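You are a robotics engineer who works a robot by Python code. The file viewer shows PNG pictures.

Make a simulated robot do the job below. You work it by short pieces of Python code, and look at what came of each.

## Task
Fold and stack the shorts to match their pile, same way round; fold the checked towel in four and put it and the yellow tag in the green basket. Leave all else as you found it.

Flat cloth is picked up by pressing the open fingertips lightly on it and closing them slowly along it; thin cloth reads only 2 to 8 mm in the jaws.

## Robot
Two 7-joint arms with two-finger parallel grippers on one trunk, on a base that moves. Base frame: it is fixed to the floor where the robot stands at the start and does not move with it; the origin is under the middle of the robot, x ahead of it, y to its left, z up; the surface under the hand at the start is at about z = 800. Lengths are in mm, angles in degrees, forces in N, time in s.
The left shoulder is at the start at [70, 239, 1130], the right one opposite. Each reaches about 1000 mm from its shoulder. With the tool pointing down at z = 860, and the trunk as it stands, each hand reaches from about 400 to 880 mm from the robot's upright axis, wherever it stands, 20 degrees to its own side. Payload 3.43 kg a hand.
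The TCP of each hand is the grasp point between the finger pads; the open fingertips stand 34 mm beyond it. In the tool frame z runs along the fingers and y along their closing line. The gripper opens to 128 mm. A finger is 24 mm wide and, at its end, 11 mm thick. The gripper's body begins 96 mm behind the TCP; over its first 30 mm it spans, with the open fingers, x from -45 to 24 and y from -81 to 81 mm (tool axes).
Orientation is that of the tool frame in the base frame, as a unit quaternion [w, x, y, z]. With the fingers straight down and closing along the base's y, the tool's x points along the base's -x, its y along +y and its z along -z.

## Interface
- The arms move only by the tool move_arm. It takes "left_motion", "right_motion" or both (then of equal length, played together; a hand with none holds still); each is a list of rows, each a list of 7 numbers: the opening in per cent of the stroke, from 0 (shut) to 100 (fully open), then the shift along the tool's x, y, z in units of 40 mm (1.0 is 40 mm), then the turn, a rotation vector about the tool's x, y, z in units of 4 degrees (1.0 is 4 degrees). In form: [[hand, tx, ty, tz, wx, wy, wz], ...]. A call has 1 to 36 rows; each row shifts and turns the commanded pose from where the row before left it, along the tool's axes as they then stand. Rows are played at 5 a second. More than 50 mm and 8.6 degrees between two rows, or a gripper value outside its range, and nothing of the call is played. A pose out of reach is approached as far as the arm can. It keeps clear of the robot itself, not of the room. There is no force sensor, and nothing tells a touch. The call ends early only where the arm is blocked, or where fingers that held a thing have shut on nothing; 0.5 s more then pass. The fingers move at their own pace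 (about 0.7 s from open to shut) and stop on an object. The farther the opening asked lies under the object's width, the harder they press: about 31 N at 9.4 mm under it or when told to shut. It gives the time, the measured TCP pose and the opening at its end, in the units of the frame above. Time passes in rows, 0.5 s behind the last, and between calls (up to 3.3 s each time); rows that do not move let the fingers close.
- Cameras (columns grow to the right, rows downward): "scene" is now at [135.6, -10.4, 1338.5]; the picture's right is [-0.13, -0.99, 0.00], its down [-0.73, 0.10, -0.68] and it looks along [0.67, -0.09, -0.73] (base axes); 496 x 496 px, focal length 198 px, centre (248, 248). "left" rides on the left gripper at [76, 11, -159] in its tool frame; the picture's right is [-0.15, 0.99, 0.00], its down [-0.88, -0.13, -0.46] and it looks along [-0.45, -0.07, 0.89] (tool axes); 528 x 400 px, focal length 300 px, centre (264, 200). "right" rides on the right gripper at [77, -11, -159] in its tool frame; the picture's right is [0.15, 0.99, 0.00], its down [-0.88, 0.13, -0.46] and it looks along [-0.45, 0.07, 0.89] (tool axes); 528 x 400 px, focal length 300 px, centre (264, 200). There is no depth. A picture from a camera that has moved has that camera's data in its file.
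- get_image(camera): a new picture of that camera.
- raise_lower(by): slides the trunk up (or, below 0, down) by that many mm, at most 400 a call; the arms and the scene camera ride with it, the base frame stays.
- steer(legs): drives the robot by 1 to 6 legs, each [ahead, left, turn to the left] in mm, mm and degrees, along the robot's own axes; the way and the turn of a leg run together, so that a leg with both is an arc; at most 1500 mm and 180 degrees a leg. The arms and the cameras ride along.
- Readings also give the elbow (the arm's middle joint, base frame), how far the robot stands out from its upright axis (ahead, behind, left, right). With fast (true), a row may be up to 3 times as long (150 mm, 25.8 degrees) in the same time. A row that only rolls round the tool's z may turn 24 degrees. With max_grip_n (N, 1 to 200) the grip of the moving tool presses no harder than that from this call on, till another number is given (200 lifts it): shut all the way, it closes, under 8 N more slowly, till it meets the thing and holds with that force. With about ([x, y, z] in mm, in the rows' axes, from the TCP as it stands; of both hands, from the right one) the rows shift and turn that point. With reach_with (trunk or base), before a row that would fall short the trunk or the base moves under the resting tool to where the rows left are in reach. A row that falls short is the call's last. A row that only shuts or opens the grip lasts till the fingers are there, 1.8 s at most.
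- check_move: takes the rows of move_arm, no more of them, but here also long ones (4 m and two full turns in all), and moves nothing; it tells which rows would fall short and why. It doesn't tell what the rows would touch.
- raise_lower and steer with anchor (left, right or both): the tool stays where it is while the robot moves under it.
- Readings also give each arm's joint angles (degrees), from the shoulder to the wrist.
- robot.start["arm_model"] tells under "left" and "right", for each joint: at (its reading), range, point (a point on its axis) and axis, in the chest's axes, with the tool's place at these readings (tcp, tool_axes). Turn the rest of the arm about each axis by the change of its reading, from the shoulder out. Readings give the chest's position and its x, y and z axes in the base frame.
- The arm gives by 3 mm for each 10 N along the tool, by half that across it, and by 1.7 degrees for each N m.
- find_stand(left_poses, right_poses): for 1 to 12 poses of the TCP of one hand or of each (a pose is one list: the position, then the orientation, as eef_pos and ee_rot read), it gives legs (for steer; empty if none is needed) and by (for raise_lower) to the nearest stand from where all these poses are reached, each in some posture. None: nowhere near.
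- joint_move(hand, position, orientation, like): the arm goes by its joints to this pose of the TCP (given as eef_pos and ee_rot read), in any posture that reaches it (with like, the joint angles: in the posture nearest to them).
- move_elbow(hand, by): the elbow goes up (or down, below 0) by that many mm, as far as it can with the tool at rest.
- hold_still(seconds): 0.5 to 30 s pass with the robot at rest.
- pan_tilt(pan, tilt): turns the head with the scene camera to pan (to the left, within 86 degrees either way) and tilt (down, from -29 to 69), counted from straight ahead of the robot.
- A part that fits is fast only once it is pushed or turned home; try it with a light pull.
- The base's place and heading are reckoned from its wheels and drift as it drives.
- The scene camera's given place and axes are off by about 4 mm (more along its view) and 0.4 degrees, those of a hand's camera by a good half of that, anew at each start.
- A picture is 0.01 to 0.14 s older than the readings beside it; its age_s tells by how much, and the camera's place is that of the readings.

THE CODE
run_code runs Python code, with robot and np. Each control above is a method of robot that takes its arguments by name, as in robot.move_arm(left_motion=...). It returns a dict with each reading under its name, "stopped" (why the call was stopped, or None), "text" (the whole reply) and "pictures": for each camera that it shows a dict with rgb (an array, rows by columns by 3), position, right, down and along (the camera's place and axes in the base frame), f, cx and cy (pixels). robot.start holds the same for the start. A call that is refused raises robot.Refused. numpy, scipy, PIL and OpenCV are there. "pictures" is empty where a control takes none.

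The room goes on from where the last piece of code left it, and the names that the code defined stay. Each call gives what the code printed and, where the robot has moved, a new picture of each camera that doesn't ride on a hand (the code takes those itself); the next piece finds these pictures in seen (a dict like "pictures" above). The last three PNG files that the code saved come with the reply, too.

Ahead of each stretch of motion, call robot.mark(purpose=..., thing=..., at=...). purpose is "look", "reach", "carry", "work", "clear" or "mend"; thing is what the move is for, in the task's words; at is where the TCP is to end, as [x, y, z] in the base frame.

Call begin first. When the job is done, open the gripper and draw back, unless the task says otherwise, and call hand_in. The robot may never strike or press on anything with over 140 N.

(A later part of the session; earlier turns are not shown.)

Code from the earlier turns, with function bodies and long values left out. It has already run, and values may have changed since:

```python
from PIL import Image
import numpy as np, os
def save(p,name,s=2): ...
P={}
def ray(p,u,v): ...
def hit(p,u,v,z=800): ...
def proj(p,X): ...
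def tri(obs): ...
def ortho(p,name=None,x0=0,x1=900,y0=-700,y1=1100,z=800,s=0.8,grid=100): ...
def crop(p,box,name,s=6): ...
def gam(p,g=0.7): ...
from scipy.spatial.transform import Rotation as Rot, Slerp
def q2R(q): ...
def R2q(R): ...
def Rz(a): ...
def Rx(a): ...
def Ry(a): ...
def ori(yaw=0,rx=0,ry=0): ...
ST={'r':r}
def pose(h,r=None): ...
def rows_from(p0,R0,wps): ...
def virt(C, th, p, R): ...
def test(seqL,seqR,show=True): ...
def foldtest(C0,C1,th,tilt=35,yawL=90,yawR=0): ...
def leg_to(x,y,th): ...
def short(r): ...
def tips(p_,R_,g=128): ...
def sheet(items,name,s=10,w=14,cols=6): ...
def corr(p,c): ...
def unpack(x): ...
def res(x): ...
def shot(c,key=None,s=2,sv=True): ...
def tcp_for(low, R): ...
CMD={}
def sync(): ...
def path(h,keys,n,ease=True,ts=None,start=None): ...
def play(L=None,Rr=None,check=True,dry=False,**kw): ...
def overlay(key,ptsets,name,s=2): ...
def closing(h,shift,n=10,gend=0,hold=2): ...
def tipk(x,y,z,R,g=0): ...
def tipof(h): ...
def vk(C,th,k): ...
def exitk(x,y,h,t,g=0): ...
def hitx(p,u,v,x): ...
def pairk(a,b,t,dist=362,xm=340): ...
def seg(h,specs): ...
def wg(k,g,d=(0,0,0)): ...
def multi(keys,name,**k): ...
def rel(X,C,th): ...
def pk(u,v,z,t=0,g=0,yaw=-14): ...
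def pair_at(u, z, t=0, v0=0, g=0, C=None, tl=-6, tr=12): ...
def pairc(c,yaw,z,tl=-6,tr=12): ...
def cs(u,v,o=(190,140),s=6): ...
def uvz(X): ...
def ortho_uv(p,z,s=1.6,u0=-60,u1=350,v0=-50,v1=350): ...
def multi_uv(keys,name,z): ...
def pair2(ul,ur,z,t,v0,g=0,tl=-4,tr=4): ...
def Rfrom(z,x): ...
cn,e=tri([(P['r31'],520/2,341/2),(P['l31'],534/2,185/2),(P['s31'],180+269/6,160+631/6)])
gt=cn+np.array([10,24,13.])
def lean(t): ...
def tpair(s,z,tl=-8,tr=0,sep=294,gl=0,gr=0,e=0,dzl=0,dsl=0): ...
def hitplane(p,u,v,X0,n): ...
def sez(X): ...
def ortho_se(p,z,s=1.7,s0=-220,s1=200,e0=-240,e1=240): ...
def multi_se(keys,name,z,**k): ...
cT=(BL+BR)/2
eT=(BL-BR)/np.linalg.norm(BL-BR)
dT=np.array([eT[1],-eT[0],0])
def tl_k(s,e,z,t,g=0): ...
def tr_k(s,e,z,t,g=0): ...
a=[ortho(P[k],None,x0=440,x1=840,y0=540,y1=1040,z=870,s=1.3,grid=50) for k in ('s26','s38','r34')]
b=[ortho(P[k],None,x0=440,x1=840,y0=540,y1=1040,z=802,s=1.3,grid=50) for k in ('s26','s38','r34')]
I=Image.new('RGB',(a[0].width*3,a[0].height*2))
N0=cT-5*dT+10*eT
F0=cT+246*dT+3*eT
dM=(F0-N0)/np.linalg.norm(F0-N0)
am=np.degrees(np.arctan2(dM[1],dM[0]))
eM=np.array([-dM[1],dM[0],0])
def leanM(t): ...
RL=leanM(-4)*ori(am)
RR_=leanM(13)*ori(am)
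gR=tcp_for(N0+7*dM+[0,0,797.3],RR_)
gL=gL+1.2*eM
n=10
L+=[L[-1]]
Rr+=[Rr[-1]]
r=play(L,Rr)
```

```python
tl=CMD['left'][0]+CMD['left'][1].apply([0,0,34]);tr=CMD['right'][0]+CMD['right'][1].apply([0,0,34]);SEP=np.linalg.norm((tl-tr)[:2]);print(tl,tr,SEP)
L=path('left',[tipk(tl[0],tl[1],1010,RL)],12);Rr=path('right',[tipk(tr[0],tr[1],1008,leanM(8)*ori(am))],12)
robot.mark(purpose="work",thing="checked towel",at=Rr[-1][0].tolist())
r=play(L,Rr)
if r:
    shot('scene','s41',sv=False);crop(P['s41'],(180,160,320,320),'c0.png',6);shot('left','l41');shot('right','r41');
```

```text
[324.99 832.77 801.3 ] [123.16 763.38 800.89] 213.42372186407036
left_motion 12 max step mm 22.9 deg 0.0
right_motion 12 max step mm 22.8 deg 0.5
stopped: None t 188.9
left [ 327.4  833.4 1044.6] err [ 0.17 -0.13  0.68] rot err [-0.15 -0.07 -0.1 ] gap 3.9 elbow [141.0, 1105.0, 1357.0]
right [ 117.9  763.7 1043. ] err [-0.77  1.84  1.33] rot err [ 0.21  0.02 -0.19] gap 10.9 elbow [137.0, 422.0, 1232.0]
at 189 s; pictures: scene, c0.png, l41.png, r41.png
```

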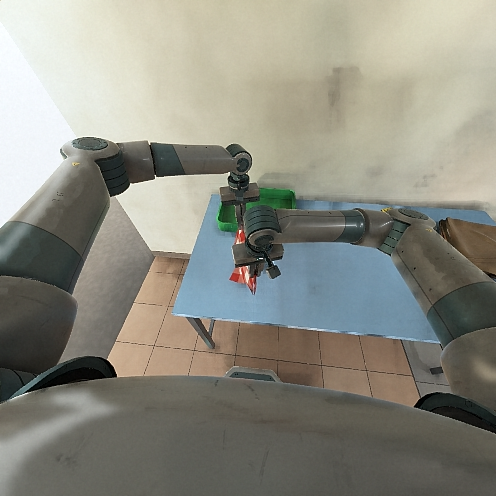

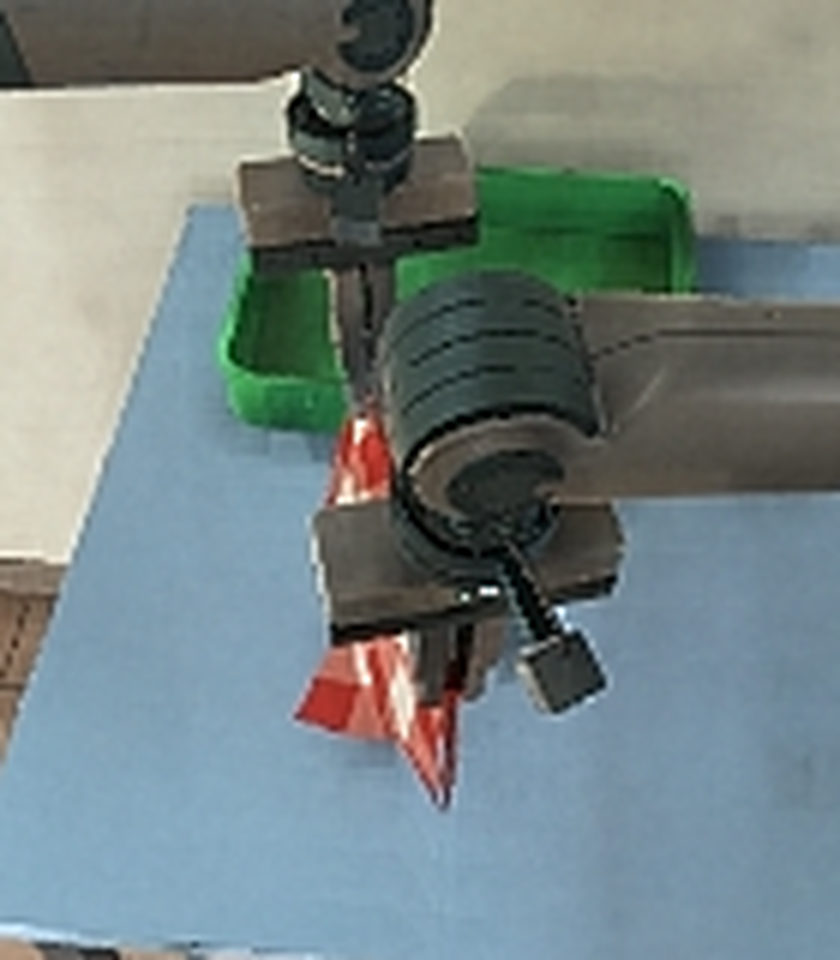

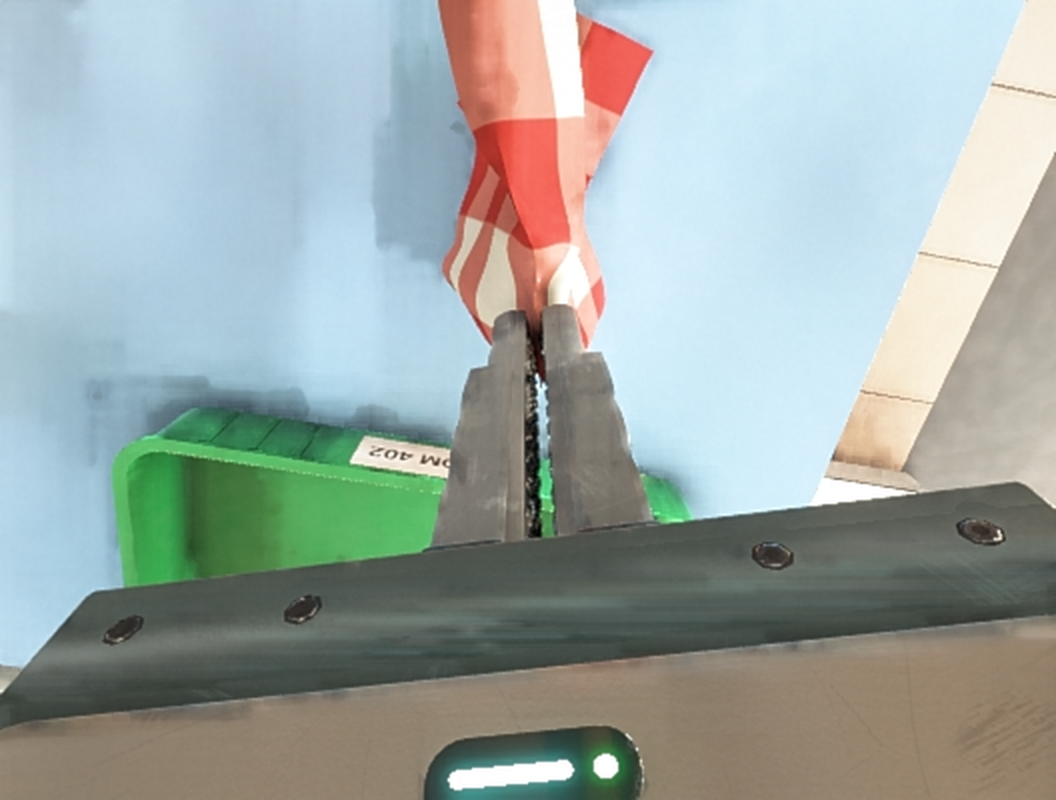

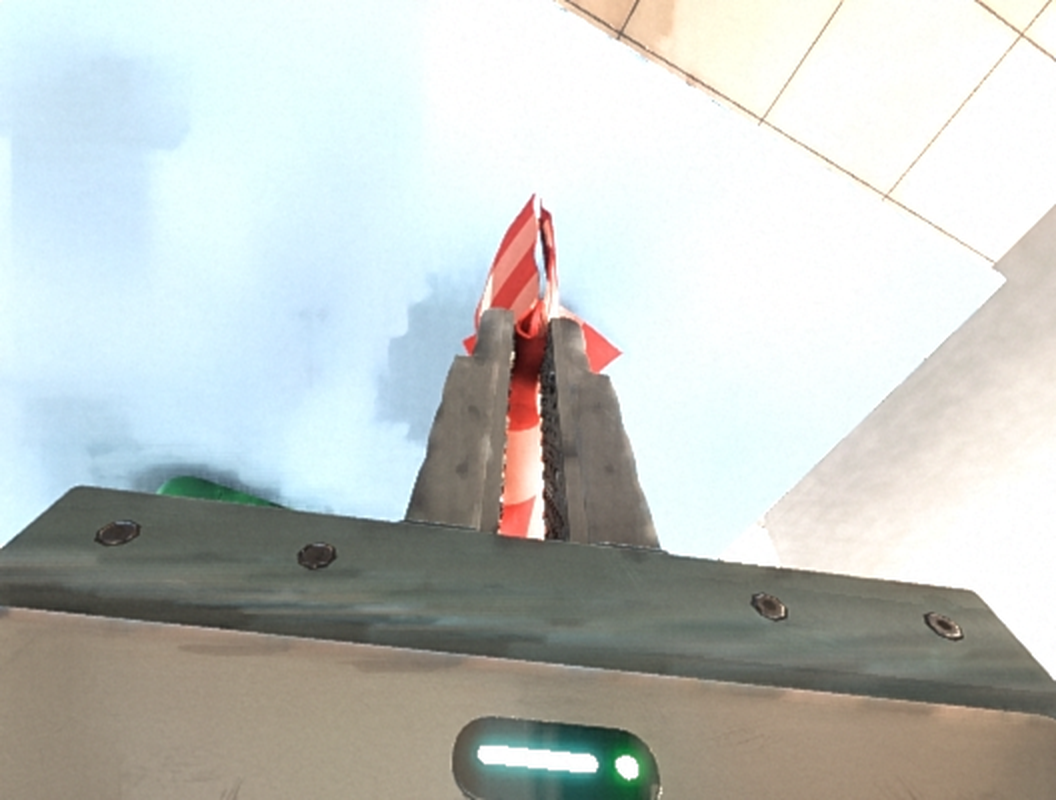

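```python
import inspect
shot('left','l42'); shot('right','r42'); shot('scene','s42')
print(pose('left')); print(pose('right'))
```

```text
(array([ 327.4,  833.4, 1044.6]), Rotation.from_matrix(array([[-0.95, -0.32, -0.06],
                            [-0.32,  0.95, -0.02],
                            [ 0.07, -0.  , -1.  ]])))
(array([ 117.9,  763.7, 1043. ]), Rotation.from_matrix(array([[-0.94, -0.32,  0.13],
                            [-0.31,  0.95,  0.05],
                            [-0.14,  0.  , -0.99]])))
at 189 s; pictures: l42.png, r42.png, s42.png
```

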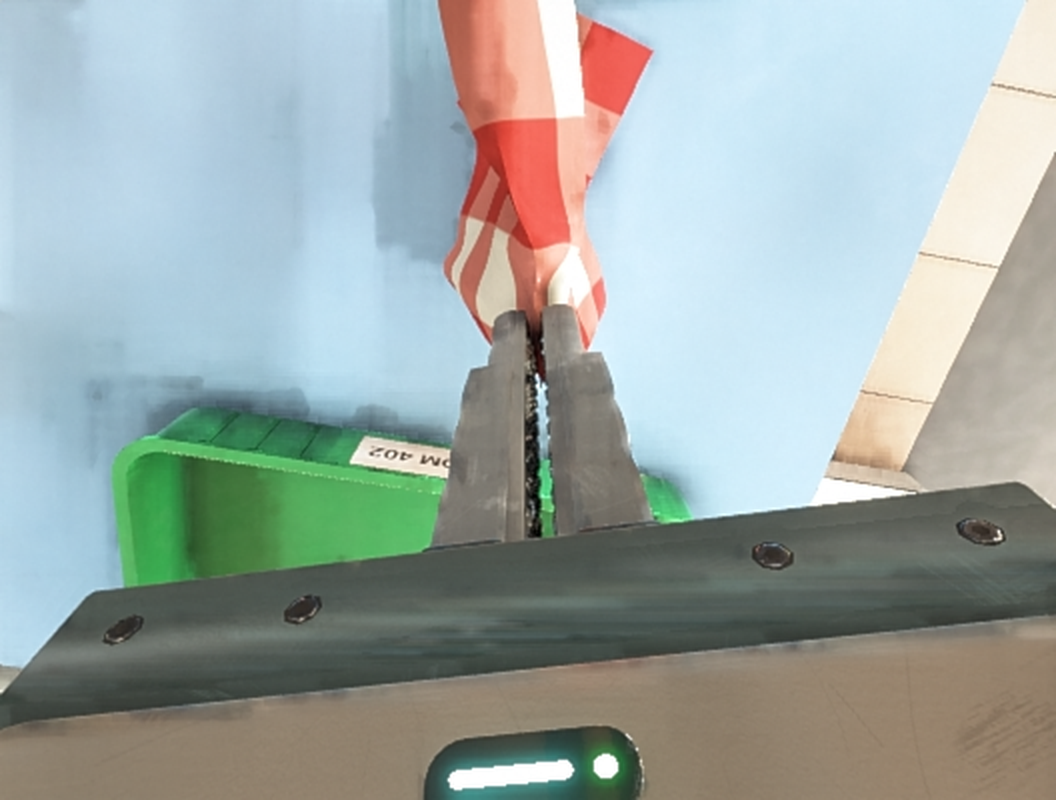

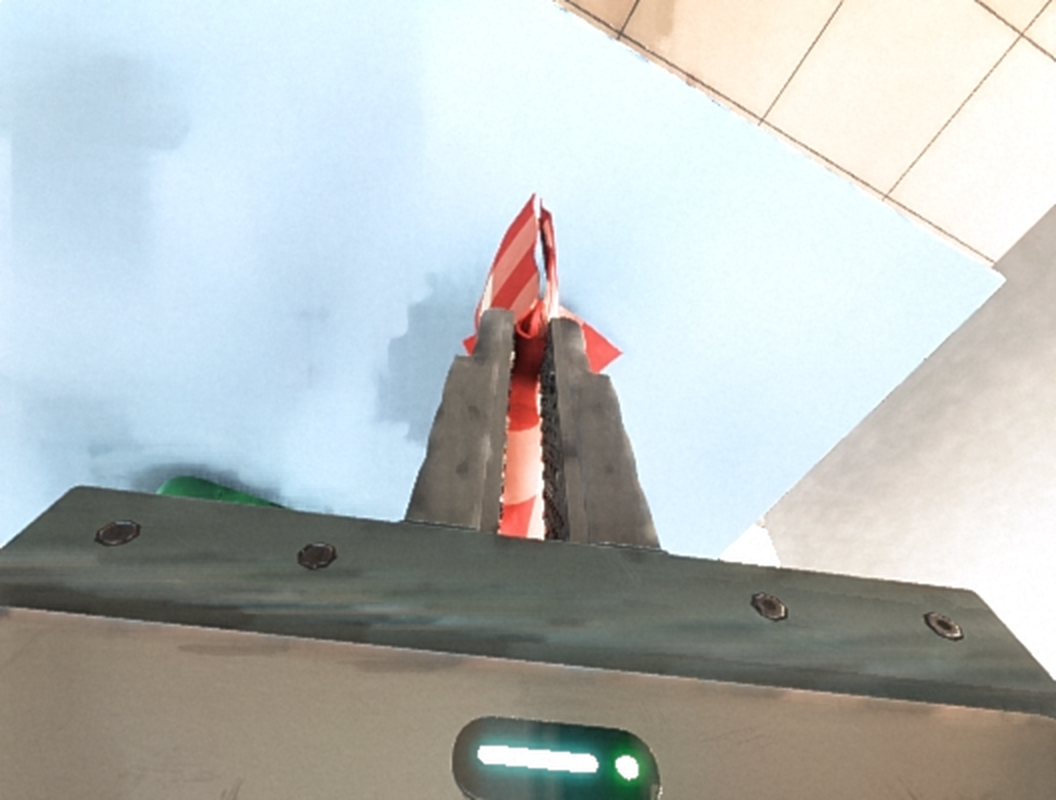

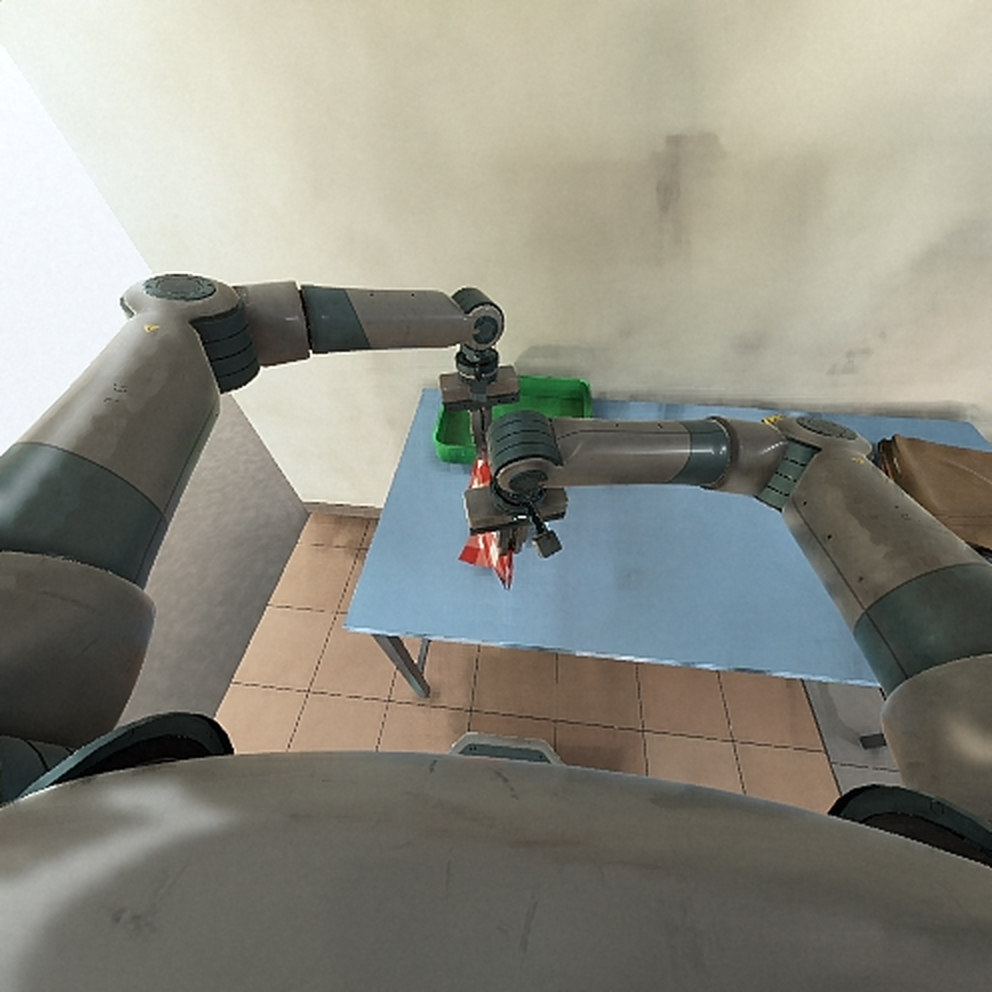

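```python
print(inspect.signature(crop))
crop(P['s42'],(215,215,285,305),'c1',12)
crop(P['r42'],(215,85,325,200),'c2',9)
crop(P['l42'],(200,0,340,190),'c3',6)
print(tri([(P['l42'],326.5,25),(P['r42'],311,176),(P['s42'],229.5,279)]))
print(tri([(P['r42'],267,97),(P['s42'],254,294)]))
for k in ['l42','r42','s42']: print(k,P[k]['position'])
```

```text
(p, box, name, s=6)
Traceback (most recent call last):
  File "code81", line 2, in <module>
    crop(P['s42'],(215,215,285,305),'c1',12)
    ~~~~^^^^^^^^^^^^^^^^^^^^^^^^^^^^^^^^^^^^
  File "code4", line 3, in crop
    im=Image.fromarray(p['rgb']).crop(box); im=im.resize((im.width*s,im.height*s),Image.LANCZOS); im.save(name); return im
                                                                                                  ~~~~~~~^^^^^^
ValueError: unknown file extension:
at 189 s; pictures: none, as the robot has not moved
```

```python
crop(P['s42'],(215,215,285,305),'c1.png',11)
crop(P['r42'],(215,85,325,200),'c2.png',9)
crop(P['l42'],(200,0,340,190),'c3.png',6)
print(tri([(P['l42'],326.5,25),(P['r42'],311,176),(P['s42'],229.5,279)]))
print(tri([(P['r42'],267,97),(P['s42'],254,294)]))
for k in ['l42','r42','s42']: print(k,P[k]['position'])
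```

```text
(array([201.94, 878.6 , 807.04]), [array([ 0.5, -0.4]), array([-1. ,  0.9]), array([-0.1,  0.4])])
(array([108.73, 761.2 , 883.63]), [array([1.4, 2.1]), array([0.5, 0.4])])
l42 [ 263.54  821.47 1208.85]
r42 [  27.22  721.15 1192.1 ]
s42 [-206.85  746.69 1581.31]
at 189 s; pictures: c1.png, c2.png, c3.png
```

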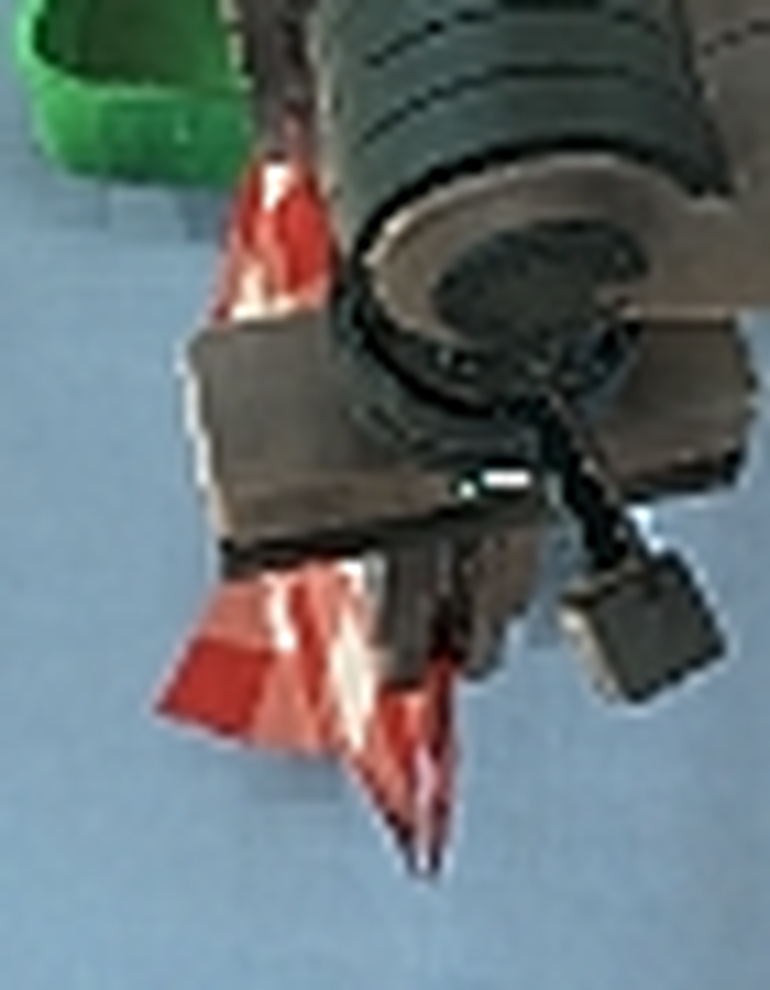

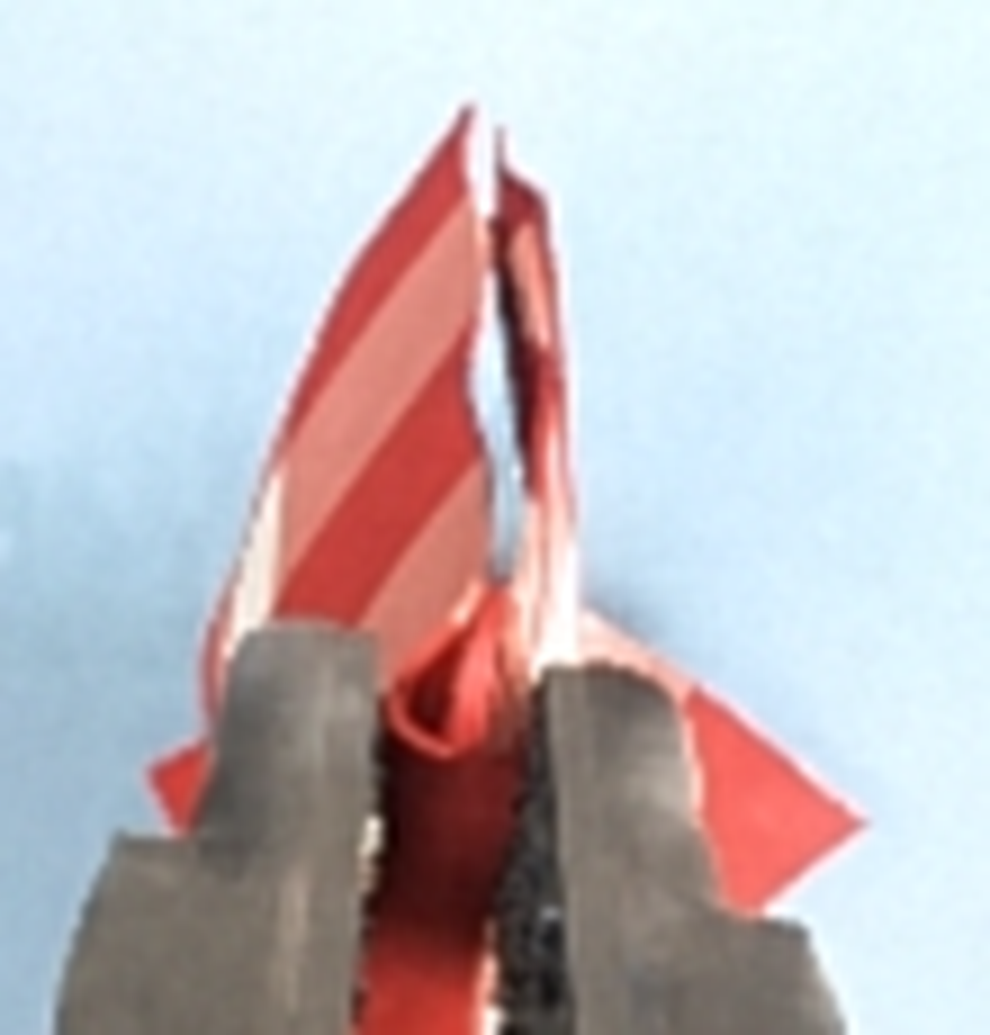

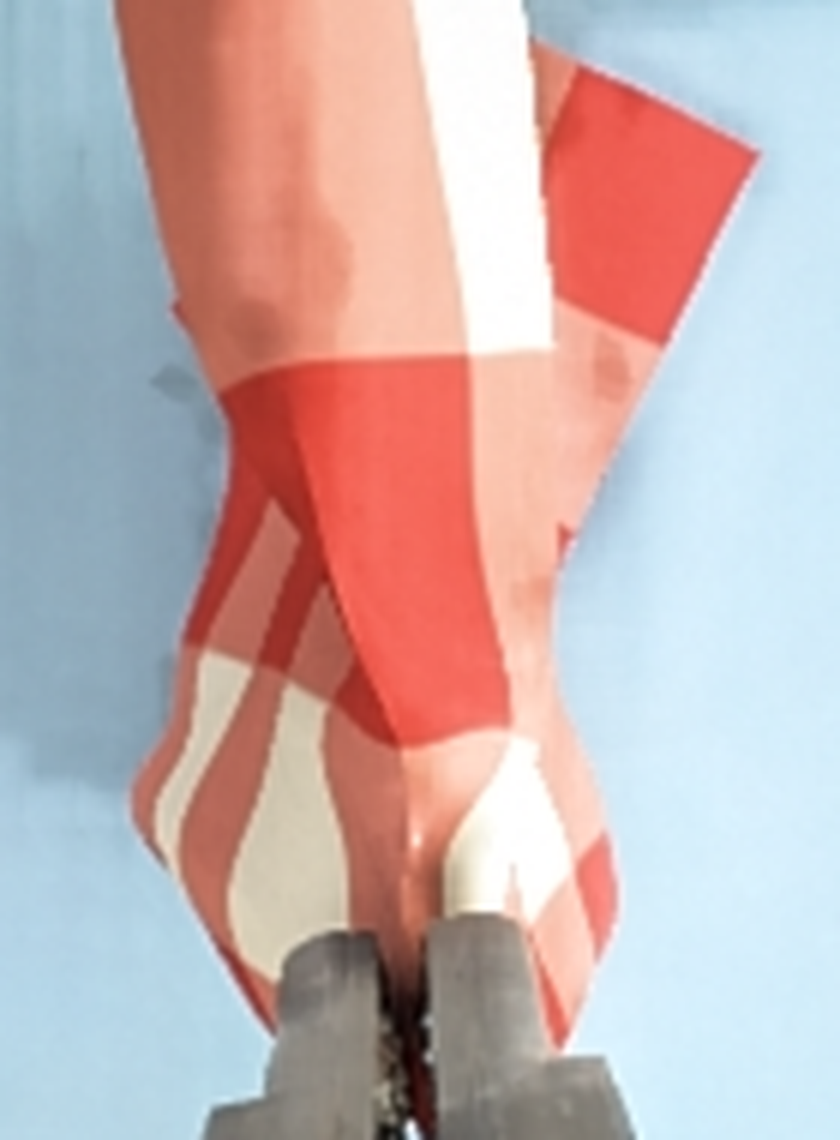

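```python
print(list(P.keys())[-24:])
print(tri([(P['l42'],229,50),(P['r42'],231.5,171)]))
for k in ['r39','r40','r41']:
    if k in P: print(k,P[k]['position'])
crop(P['r40'],(150,70,390,250),'c1.png',4)
crop(P['r39'],(110,40,430,280),'c2.png',3)
crop(P['l40'],(150,50,390,250),'c3.png',4)
print(tl_k(0,0,800,0,0)); print(tr_k(0,0,800,0,0))
```

```text
['r34', 's35', 'l35', 'r35', 's36', 'l36', 'r36', 's37', 'l37', 'r37', 's38', 'l38', 'r38', 's39', 'l39', 'r39', 'l40', 'r40', 's41', 'l41', 'r41', 'l42', 'r42', 's42']
(array([247.57, 770.34, 806.28]), [array([ 0.8, -0.2]), array([-0.7, -0. ])])
r39 [  23.03  720.42 1028.08]
r40 [ 12.67 716.77 978.53]
r41 [  27.22  721.15 1192.1 ]
(array([114.06, 749.9 , 834.  ]), Rotation.from_matrix(array([[-0.94, -0.35,  0.  ],
                            [-0.35,  0.94,  0.  ],
                            [-0.  ,  0.  , -1.  ]])), 0)
(array([114.06, 749.9 , 834.  ]), Rotation.from_matrix(array([[-0.35,  0.94,  0.  ],
                            [ 0.94,  0.35,  0.  ],
                            [ 0.  ,  0.  , -1.  ]])), 0)
at 189 s; pictures: c1.png, c2.png, c3.png
```

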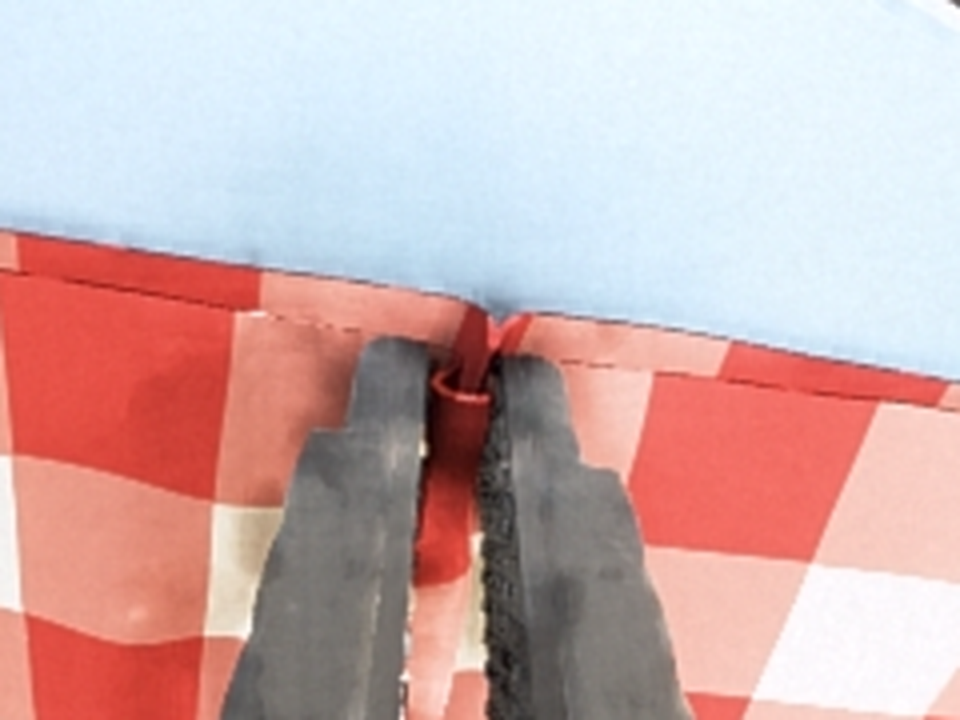

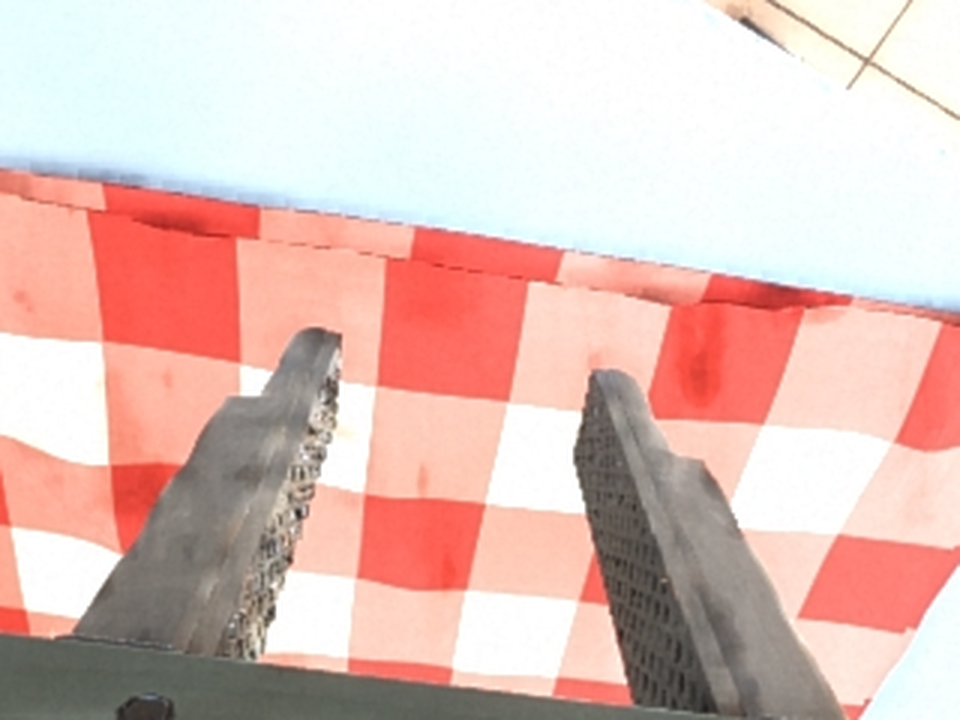

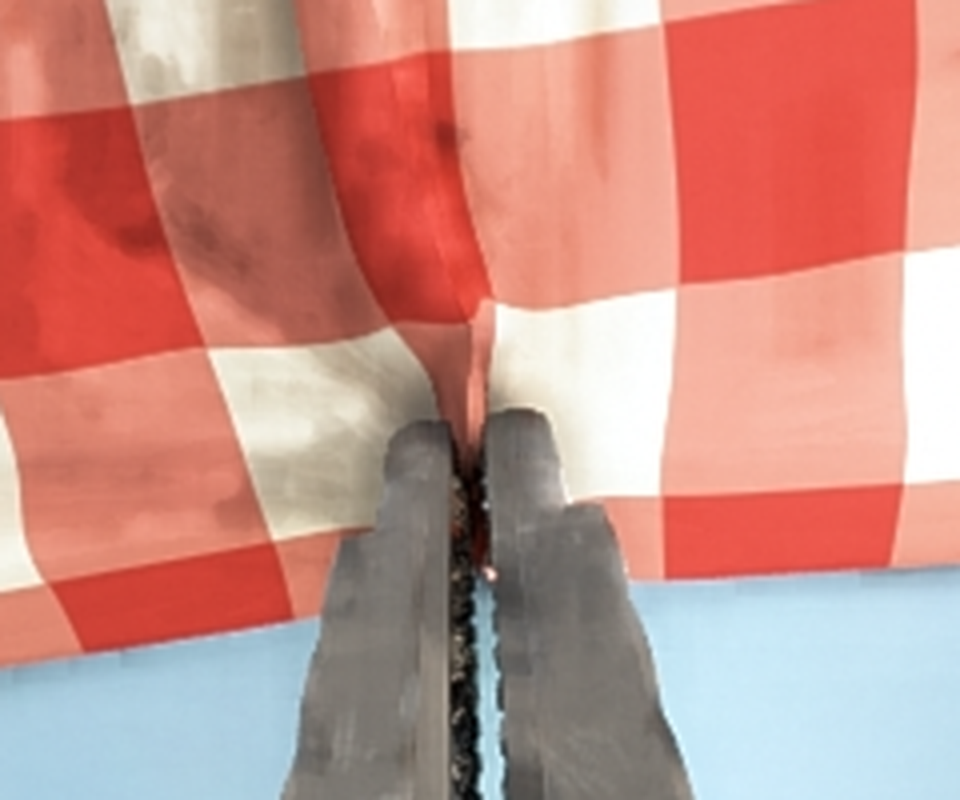

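```python
ortho(P['l42'],'o1.png',100,400,700,1000,805,3,50)
ortho(P['r42'],'o2.png',100,400,700,1000,805,3,50)
ortho(P['s42'],'o3.png',100,400,700,1000,805,3,50)
for uv in [(326.5,25),(296,11),(289,7),(311,57),(295,87)]: print(uv,hit(P['l42'],*uv,805))
r=ST['r']; print({k:r[k] for k in r if k not in('pictures','text')})
```

```text
(326.5, 25) [202.15 878.33 805.  ]
(296, 11) [194.55 840.22 805.  ]
(289, 7) [192.08 831.47 805.  ]
(311, 57) [238.21 868.44 805.  ]
(295, 87) [274.96 856.64 805.  ]
{'stopped': None, 'time_s': 188.9, 'left_eef_pos': [327.4, 833.4, 1044.6], 'left_ee_rot': [-0.034, -0.161, 0.986, -0.007], 'left_finger_gap': 3.9, 'left_joint angles': [88.2, 20.5, -101.9, 80.6, 94.1, -77.9, 77.0], 'left_elbow': [141.0, 1105.0, 1357.0], 'right_eef_pos': [117.9, 763.7, 1043.0], 'right_ee_rot': [0.069, -0.16, 0.985, 0.013], 'right_finger_gap': 10.9, 'right_joint angles': [69.6, 15.6, -85.0, 121.8, 64.4, -98.9, 85.1], 'right_elbow': [137.0, 422.0, 1232.0], "left joints allow a turn about the tool's z of": [240.0, -90.0], "right joints allow a turn about the tool's z of": [90.0, -270.0], 'trunk travel left (down, up)': [-856.0, 84.0], 'robot x, y, heading': [-332.2, 734.3, 1.2], 'stands out': [740.0, 300.0, 440.0, 390.0], 'chest position': [-328.3, 737.2, 1376.4], 'chest axes': [[0.9998, 0.0176, -0.0047], [-0.0176, 0.9998, -0.0003], [0.0047, 0.0004, 1.0]], 'head pan, tilt': [5.1, 52.1]}
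at 189 s; pictures: o1.png, o2.png, o3.png
```

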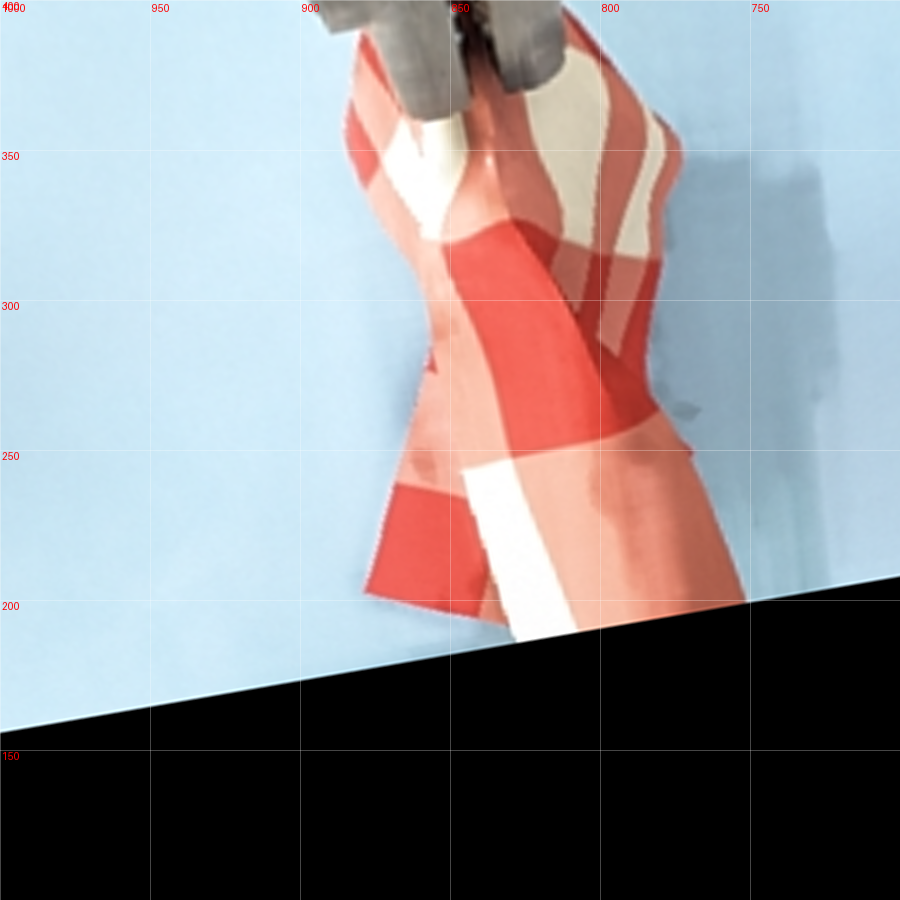

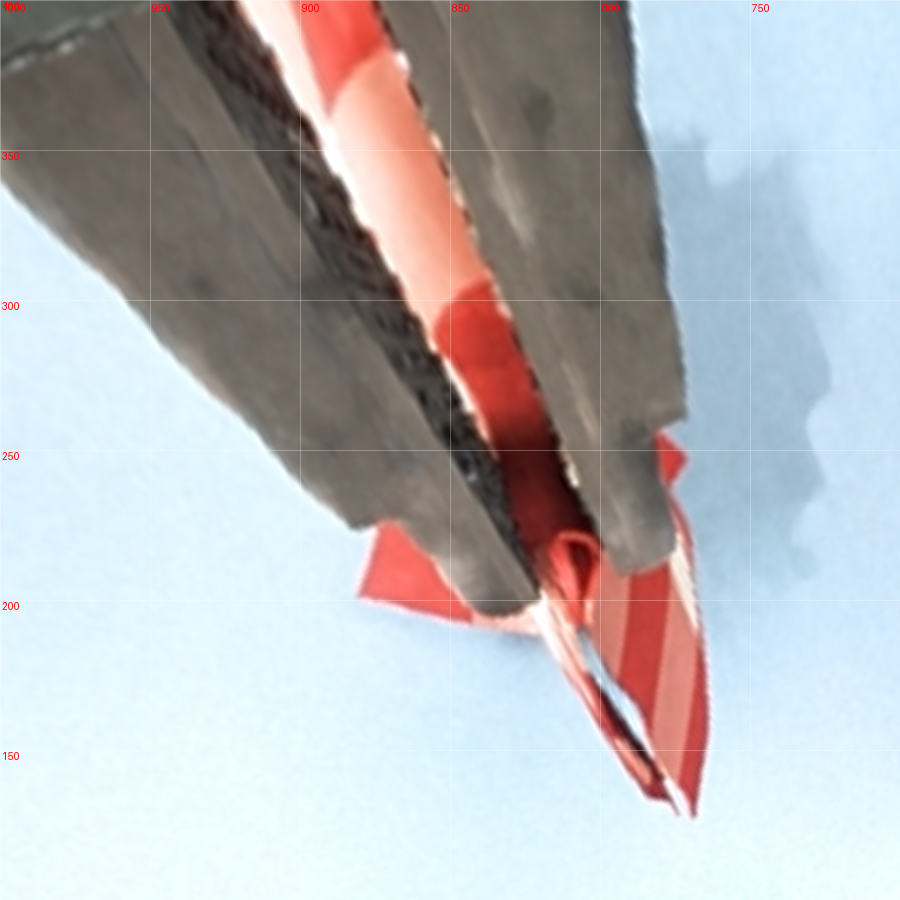

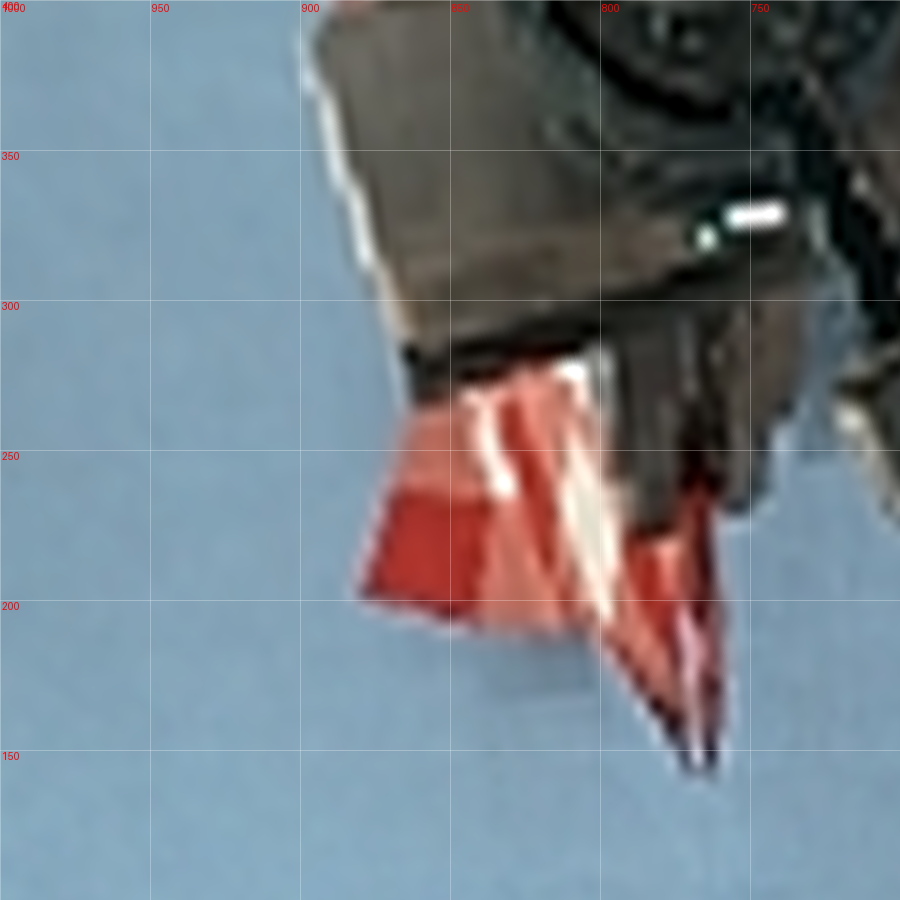

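```python
import linecache
ks=sorted([k for k in linecache.cache if k.startswith('code')],key=lambda s:int(s[4:]))
RL1=ori(10,-10,-8);RR1=ori(55,0,0);RR1=Rx(10)*RR1
L=path('left',[tipk(432,868,880,RL1)],12)
Rr=path('right',[tipk(240,685,1012,ori(36,0,-4)),tipk(408,695,1000,RR1)],12)
print([round(np.linalg.norm((a[0]+a[1].apply([0,0,34]))-(b[0]+b[1].apply([0,0,34])))) for a,b in zip(L,Rr)])
L2=[wg(L[-1],44*i/3,(0,0,1.5*i)) for i in(1,2,3)]
L2+=path('left',[tipk(405,880,935,RL1,44),tipk(250,880,925,ori(-12,0,0),44)],12,start=L2[-1])
R2=path('right',[tipk(415,615,840,RR1)],9,start=Rr[-1])
R2+=[wg(R2[-1],44*i/2,(0,0,1.5*i)) for i in(1,2)]
R2+=path('right',[tipk(400,620,900,RR1,44)],4,start=R2[-1],ease=False)
R3=path('right',[tipk(370,635,925,RR1,44),tipk(275,700,930,ori(45,0,0),44)],7,start=R2[-1],ease=False)
R2+=R3
L2=[wg(L[-1],44*i/3,(0,0,1.5*i)) for i in(1,2,3)]
L2+=path('left',[tipk(405,885,935,RL1,44),tipk(235,890,925,ori(-12,0,0),44)],len(R2)-3,start=L2[-1])
print(len(L2),len(R2))
tx=test(L+L2,Rr+R2)['text']
```

```text
[213, 213, 215, 219, 221, 218, 213, 211, 210, 210, 211, 212]
22 22
every row is in reach
at 189 s; pictures: scene
```

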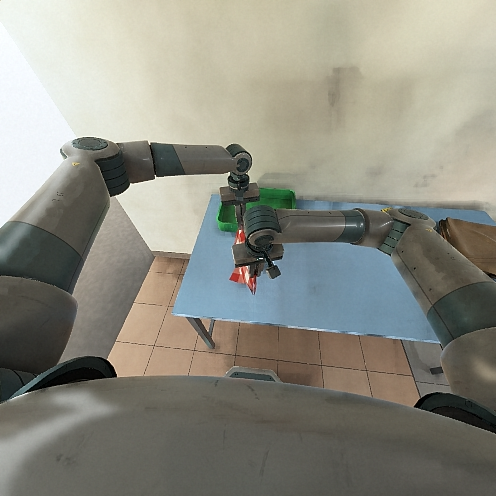

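```python
robot.mark(purpose="mend",thing="checked towel",at=Rr[-1][0].tolist())
r=play(L,Rr)
if r:
    shot('scene','s43',sv=False);crop(P['s43'],(190,180,330,320),'c0.png',6);shot('left','l43');shot('right','r43')
```

```text
left_motion 12 max step mm 18.6 deg 1.9
right_motion 12 max step mm 32.3 deg 4.3
stopped: None t 192.3
left [428.2 870.4 916.1] err [ 0.86 -3.5   2.94] rot err [-0.66  0.18  0.45] gap 4.5 elbow [128.0, 1096.0, 1264.0]
right [ 406.8  692.9 1032.1] err [-1.2   3.8  -1.38] rot err [0.46 0.26 0.16] gap 10.9 elbow [151.0, 423.0, 1278.0]
at 193 s; pictures: scene, c0.png, l43.png, r43.png
```

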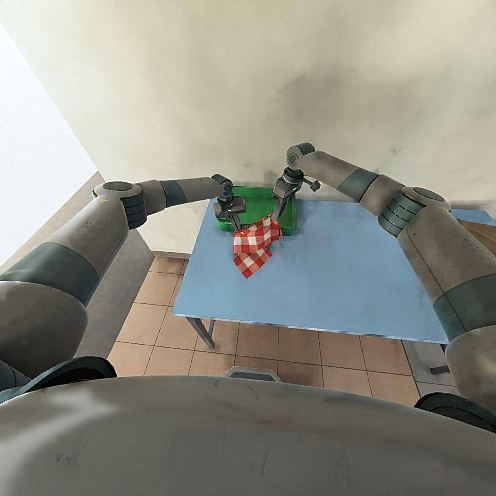

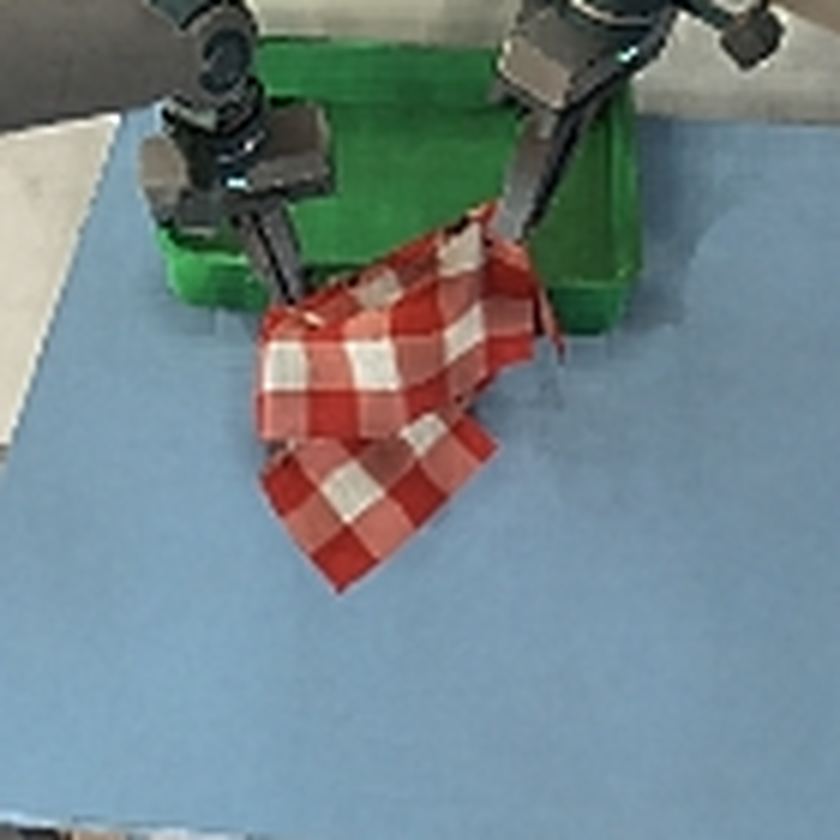

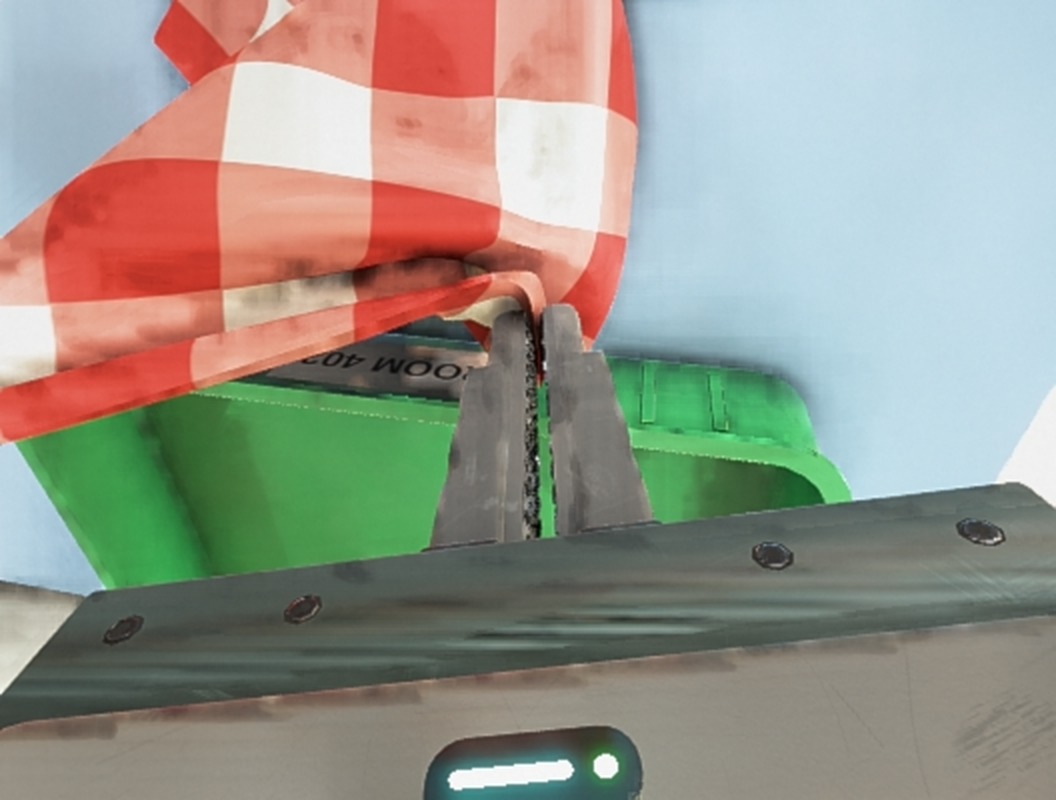

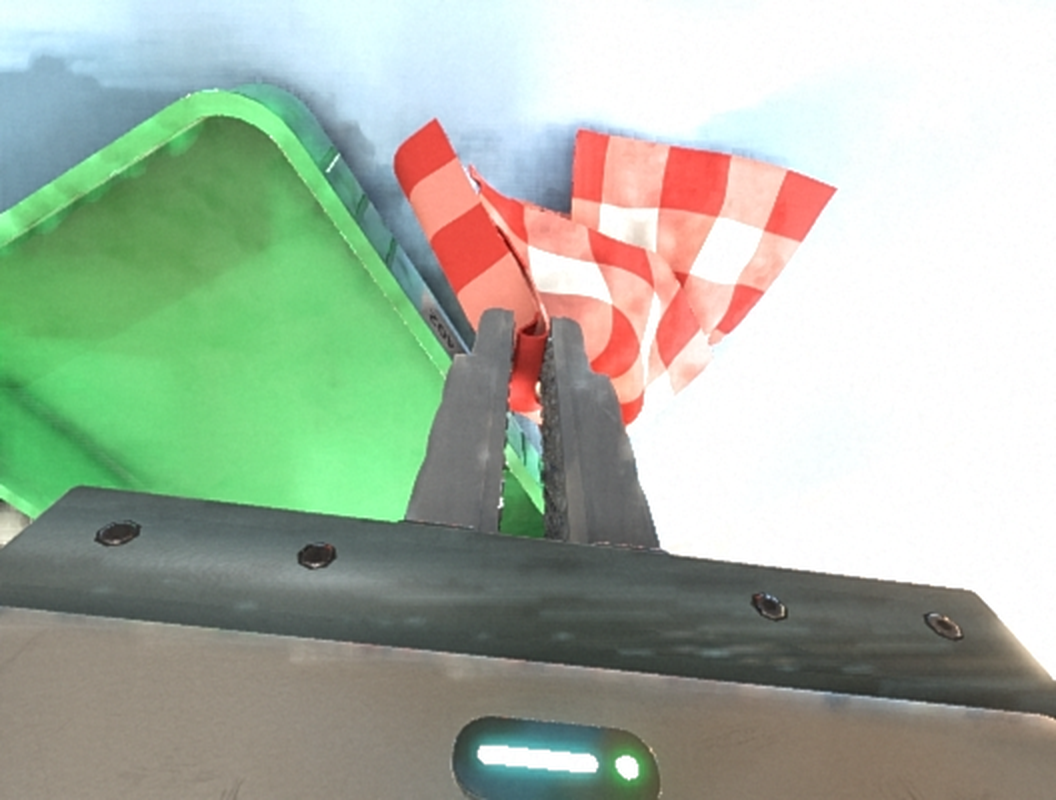

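```python
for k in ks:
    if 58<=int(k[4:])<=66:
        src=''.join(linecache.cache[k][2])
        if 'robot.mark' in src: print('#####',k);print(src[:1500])
print(cn,gt)
multi(['s43','r43'],'o.png',x0=130,x1=480,y0=620,y1=950,z=803,s=2.2,grid=50)
print(tri([(P['r43'],837/2,188/2),(P['s43'],190+340/6,180+595/6)]),hit(P['r43'],837/2,188/2,802))
P['s30']['position'] if 's30' in P else None
```

```text
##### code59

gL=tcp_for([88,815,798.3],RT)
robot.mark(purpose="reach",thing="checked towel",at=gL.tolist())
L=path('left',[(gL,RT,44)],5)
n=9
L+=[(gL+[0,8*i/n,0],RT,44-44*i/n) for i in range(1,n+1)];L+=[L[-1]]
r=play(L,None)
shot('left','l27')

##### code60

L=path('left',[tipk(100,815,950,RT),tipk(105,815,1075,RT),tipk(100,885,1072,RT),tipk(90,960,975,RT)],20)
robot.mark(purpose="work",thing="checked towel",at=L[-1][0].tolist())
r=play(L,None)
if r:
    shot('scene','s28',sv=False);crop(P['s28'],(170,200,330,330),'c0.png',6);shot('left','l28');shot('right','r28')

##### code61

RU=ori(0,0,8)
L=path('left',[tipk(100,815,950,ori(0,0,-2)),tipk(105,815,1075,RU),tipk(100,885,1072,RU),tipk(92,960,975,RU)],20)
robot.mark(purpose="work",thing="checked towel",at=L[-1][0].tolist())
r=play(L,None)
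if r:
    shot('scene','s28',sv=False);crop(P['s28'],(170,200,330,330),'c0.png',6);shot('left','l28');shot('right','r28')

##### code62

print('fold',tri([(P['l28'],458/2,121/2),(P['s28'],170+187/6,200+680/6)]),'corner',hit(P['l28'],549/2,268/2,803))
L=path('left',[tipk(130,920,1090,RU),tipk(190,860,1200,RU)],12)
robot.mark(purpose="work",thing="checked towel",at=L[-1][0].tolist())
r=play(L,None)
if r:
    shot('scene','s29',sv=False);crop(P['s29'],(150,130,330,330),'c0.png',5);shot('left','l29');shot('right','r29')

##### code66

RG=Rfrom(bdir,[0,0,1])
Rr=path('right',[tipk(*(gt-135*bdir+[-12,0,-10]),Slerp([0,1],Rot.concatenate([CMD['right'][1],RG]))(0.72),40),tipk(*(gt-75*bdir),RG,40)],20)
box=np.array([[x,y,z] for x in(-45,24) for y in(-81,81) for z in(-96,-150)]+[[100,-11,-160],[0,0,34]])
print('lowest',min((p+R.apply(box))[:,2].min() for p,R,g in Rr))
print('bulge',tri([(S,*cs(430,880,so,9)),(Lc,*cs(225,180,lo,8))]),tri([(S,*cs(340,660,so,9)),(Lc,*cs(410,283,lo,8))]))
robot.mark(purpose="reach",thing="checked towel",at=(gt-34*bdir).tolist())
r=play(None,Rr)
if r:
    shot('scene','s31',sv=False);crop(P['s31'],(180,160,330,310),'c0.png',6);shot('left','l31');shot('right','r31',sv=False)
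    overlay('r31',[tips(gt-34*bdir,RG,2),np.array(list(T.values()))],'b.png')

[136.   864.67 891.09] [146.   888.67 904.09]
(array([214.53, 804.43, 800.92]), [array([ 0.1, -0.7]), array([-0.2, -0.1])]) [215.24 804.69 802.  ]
at 193 s; pictures: o.png
```

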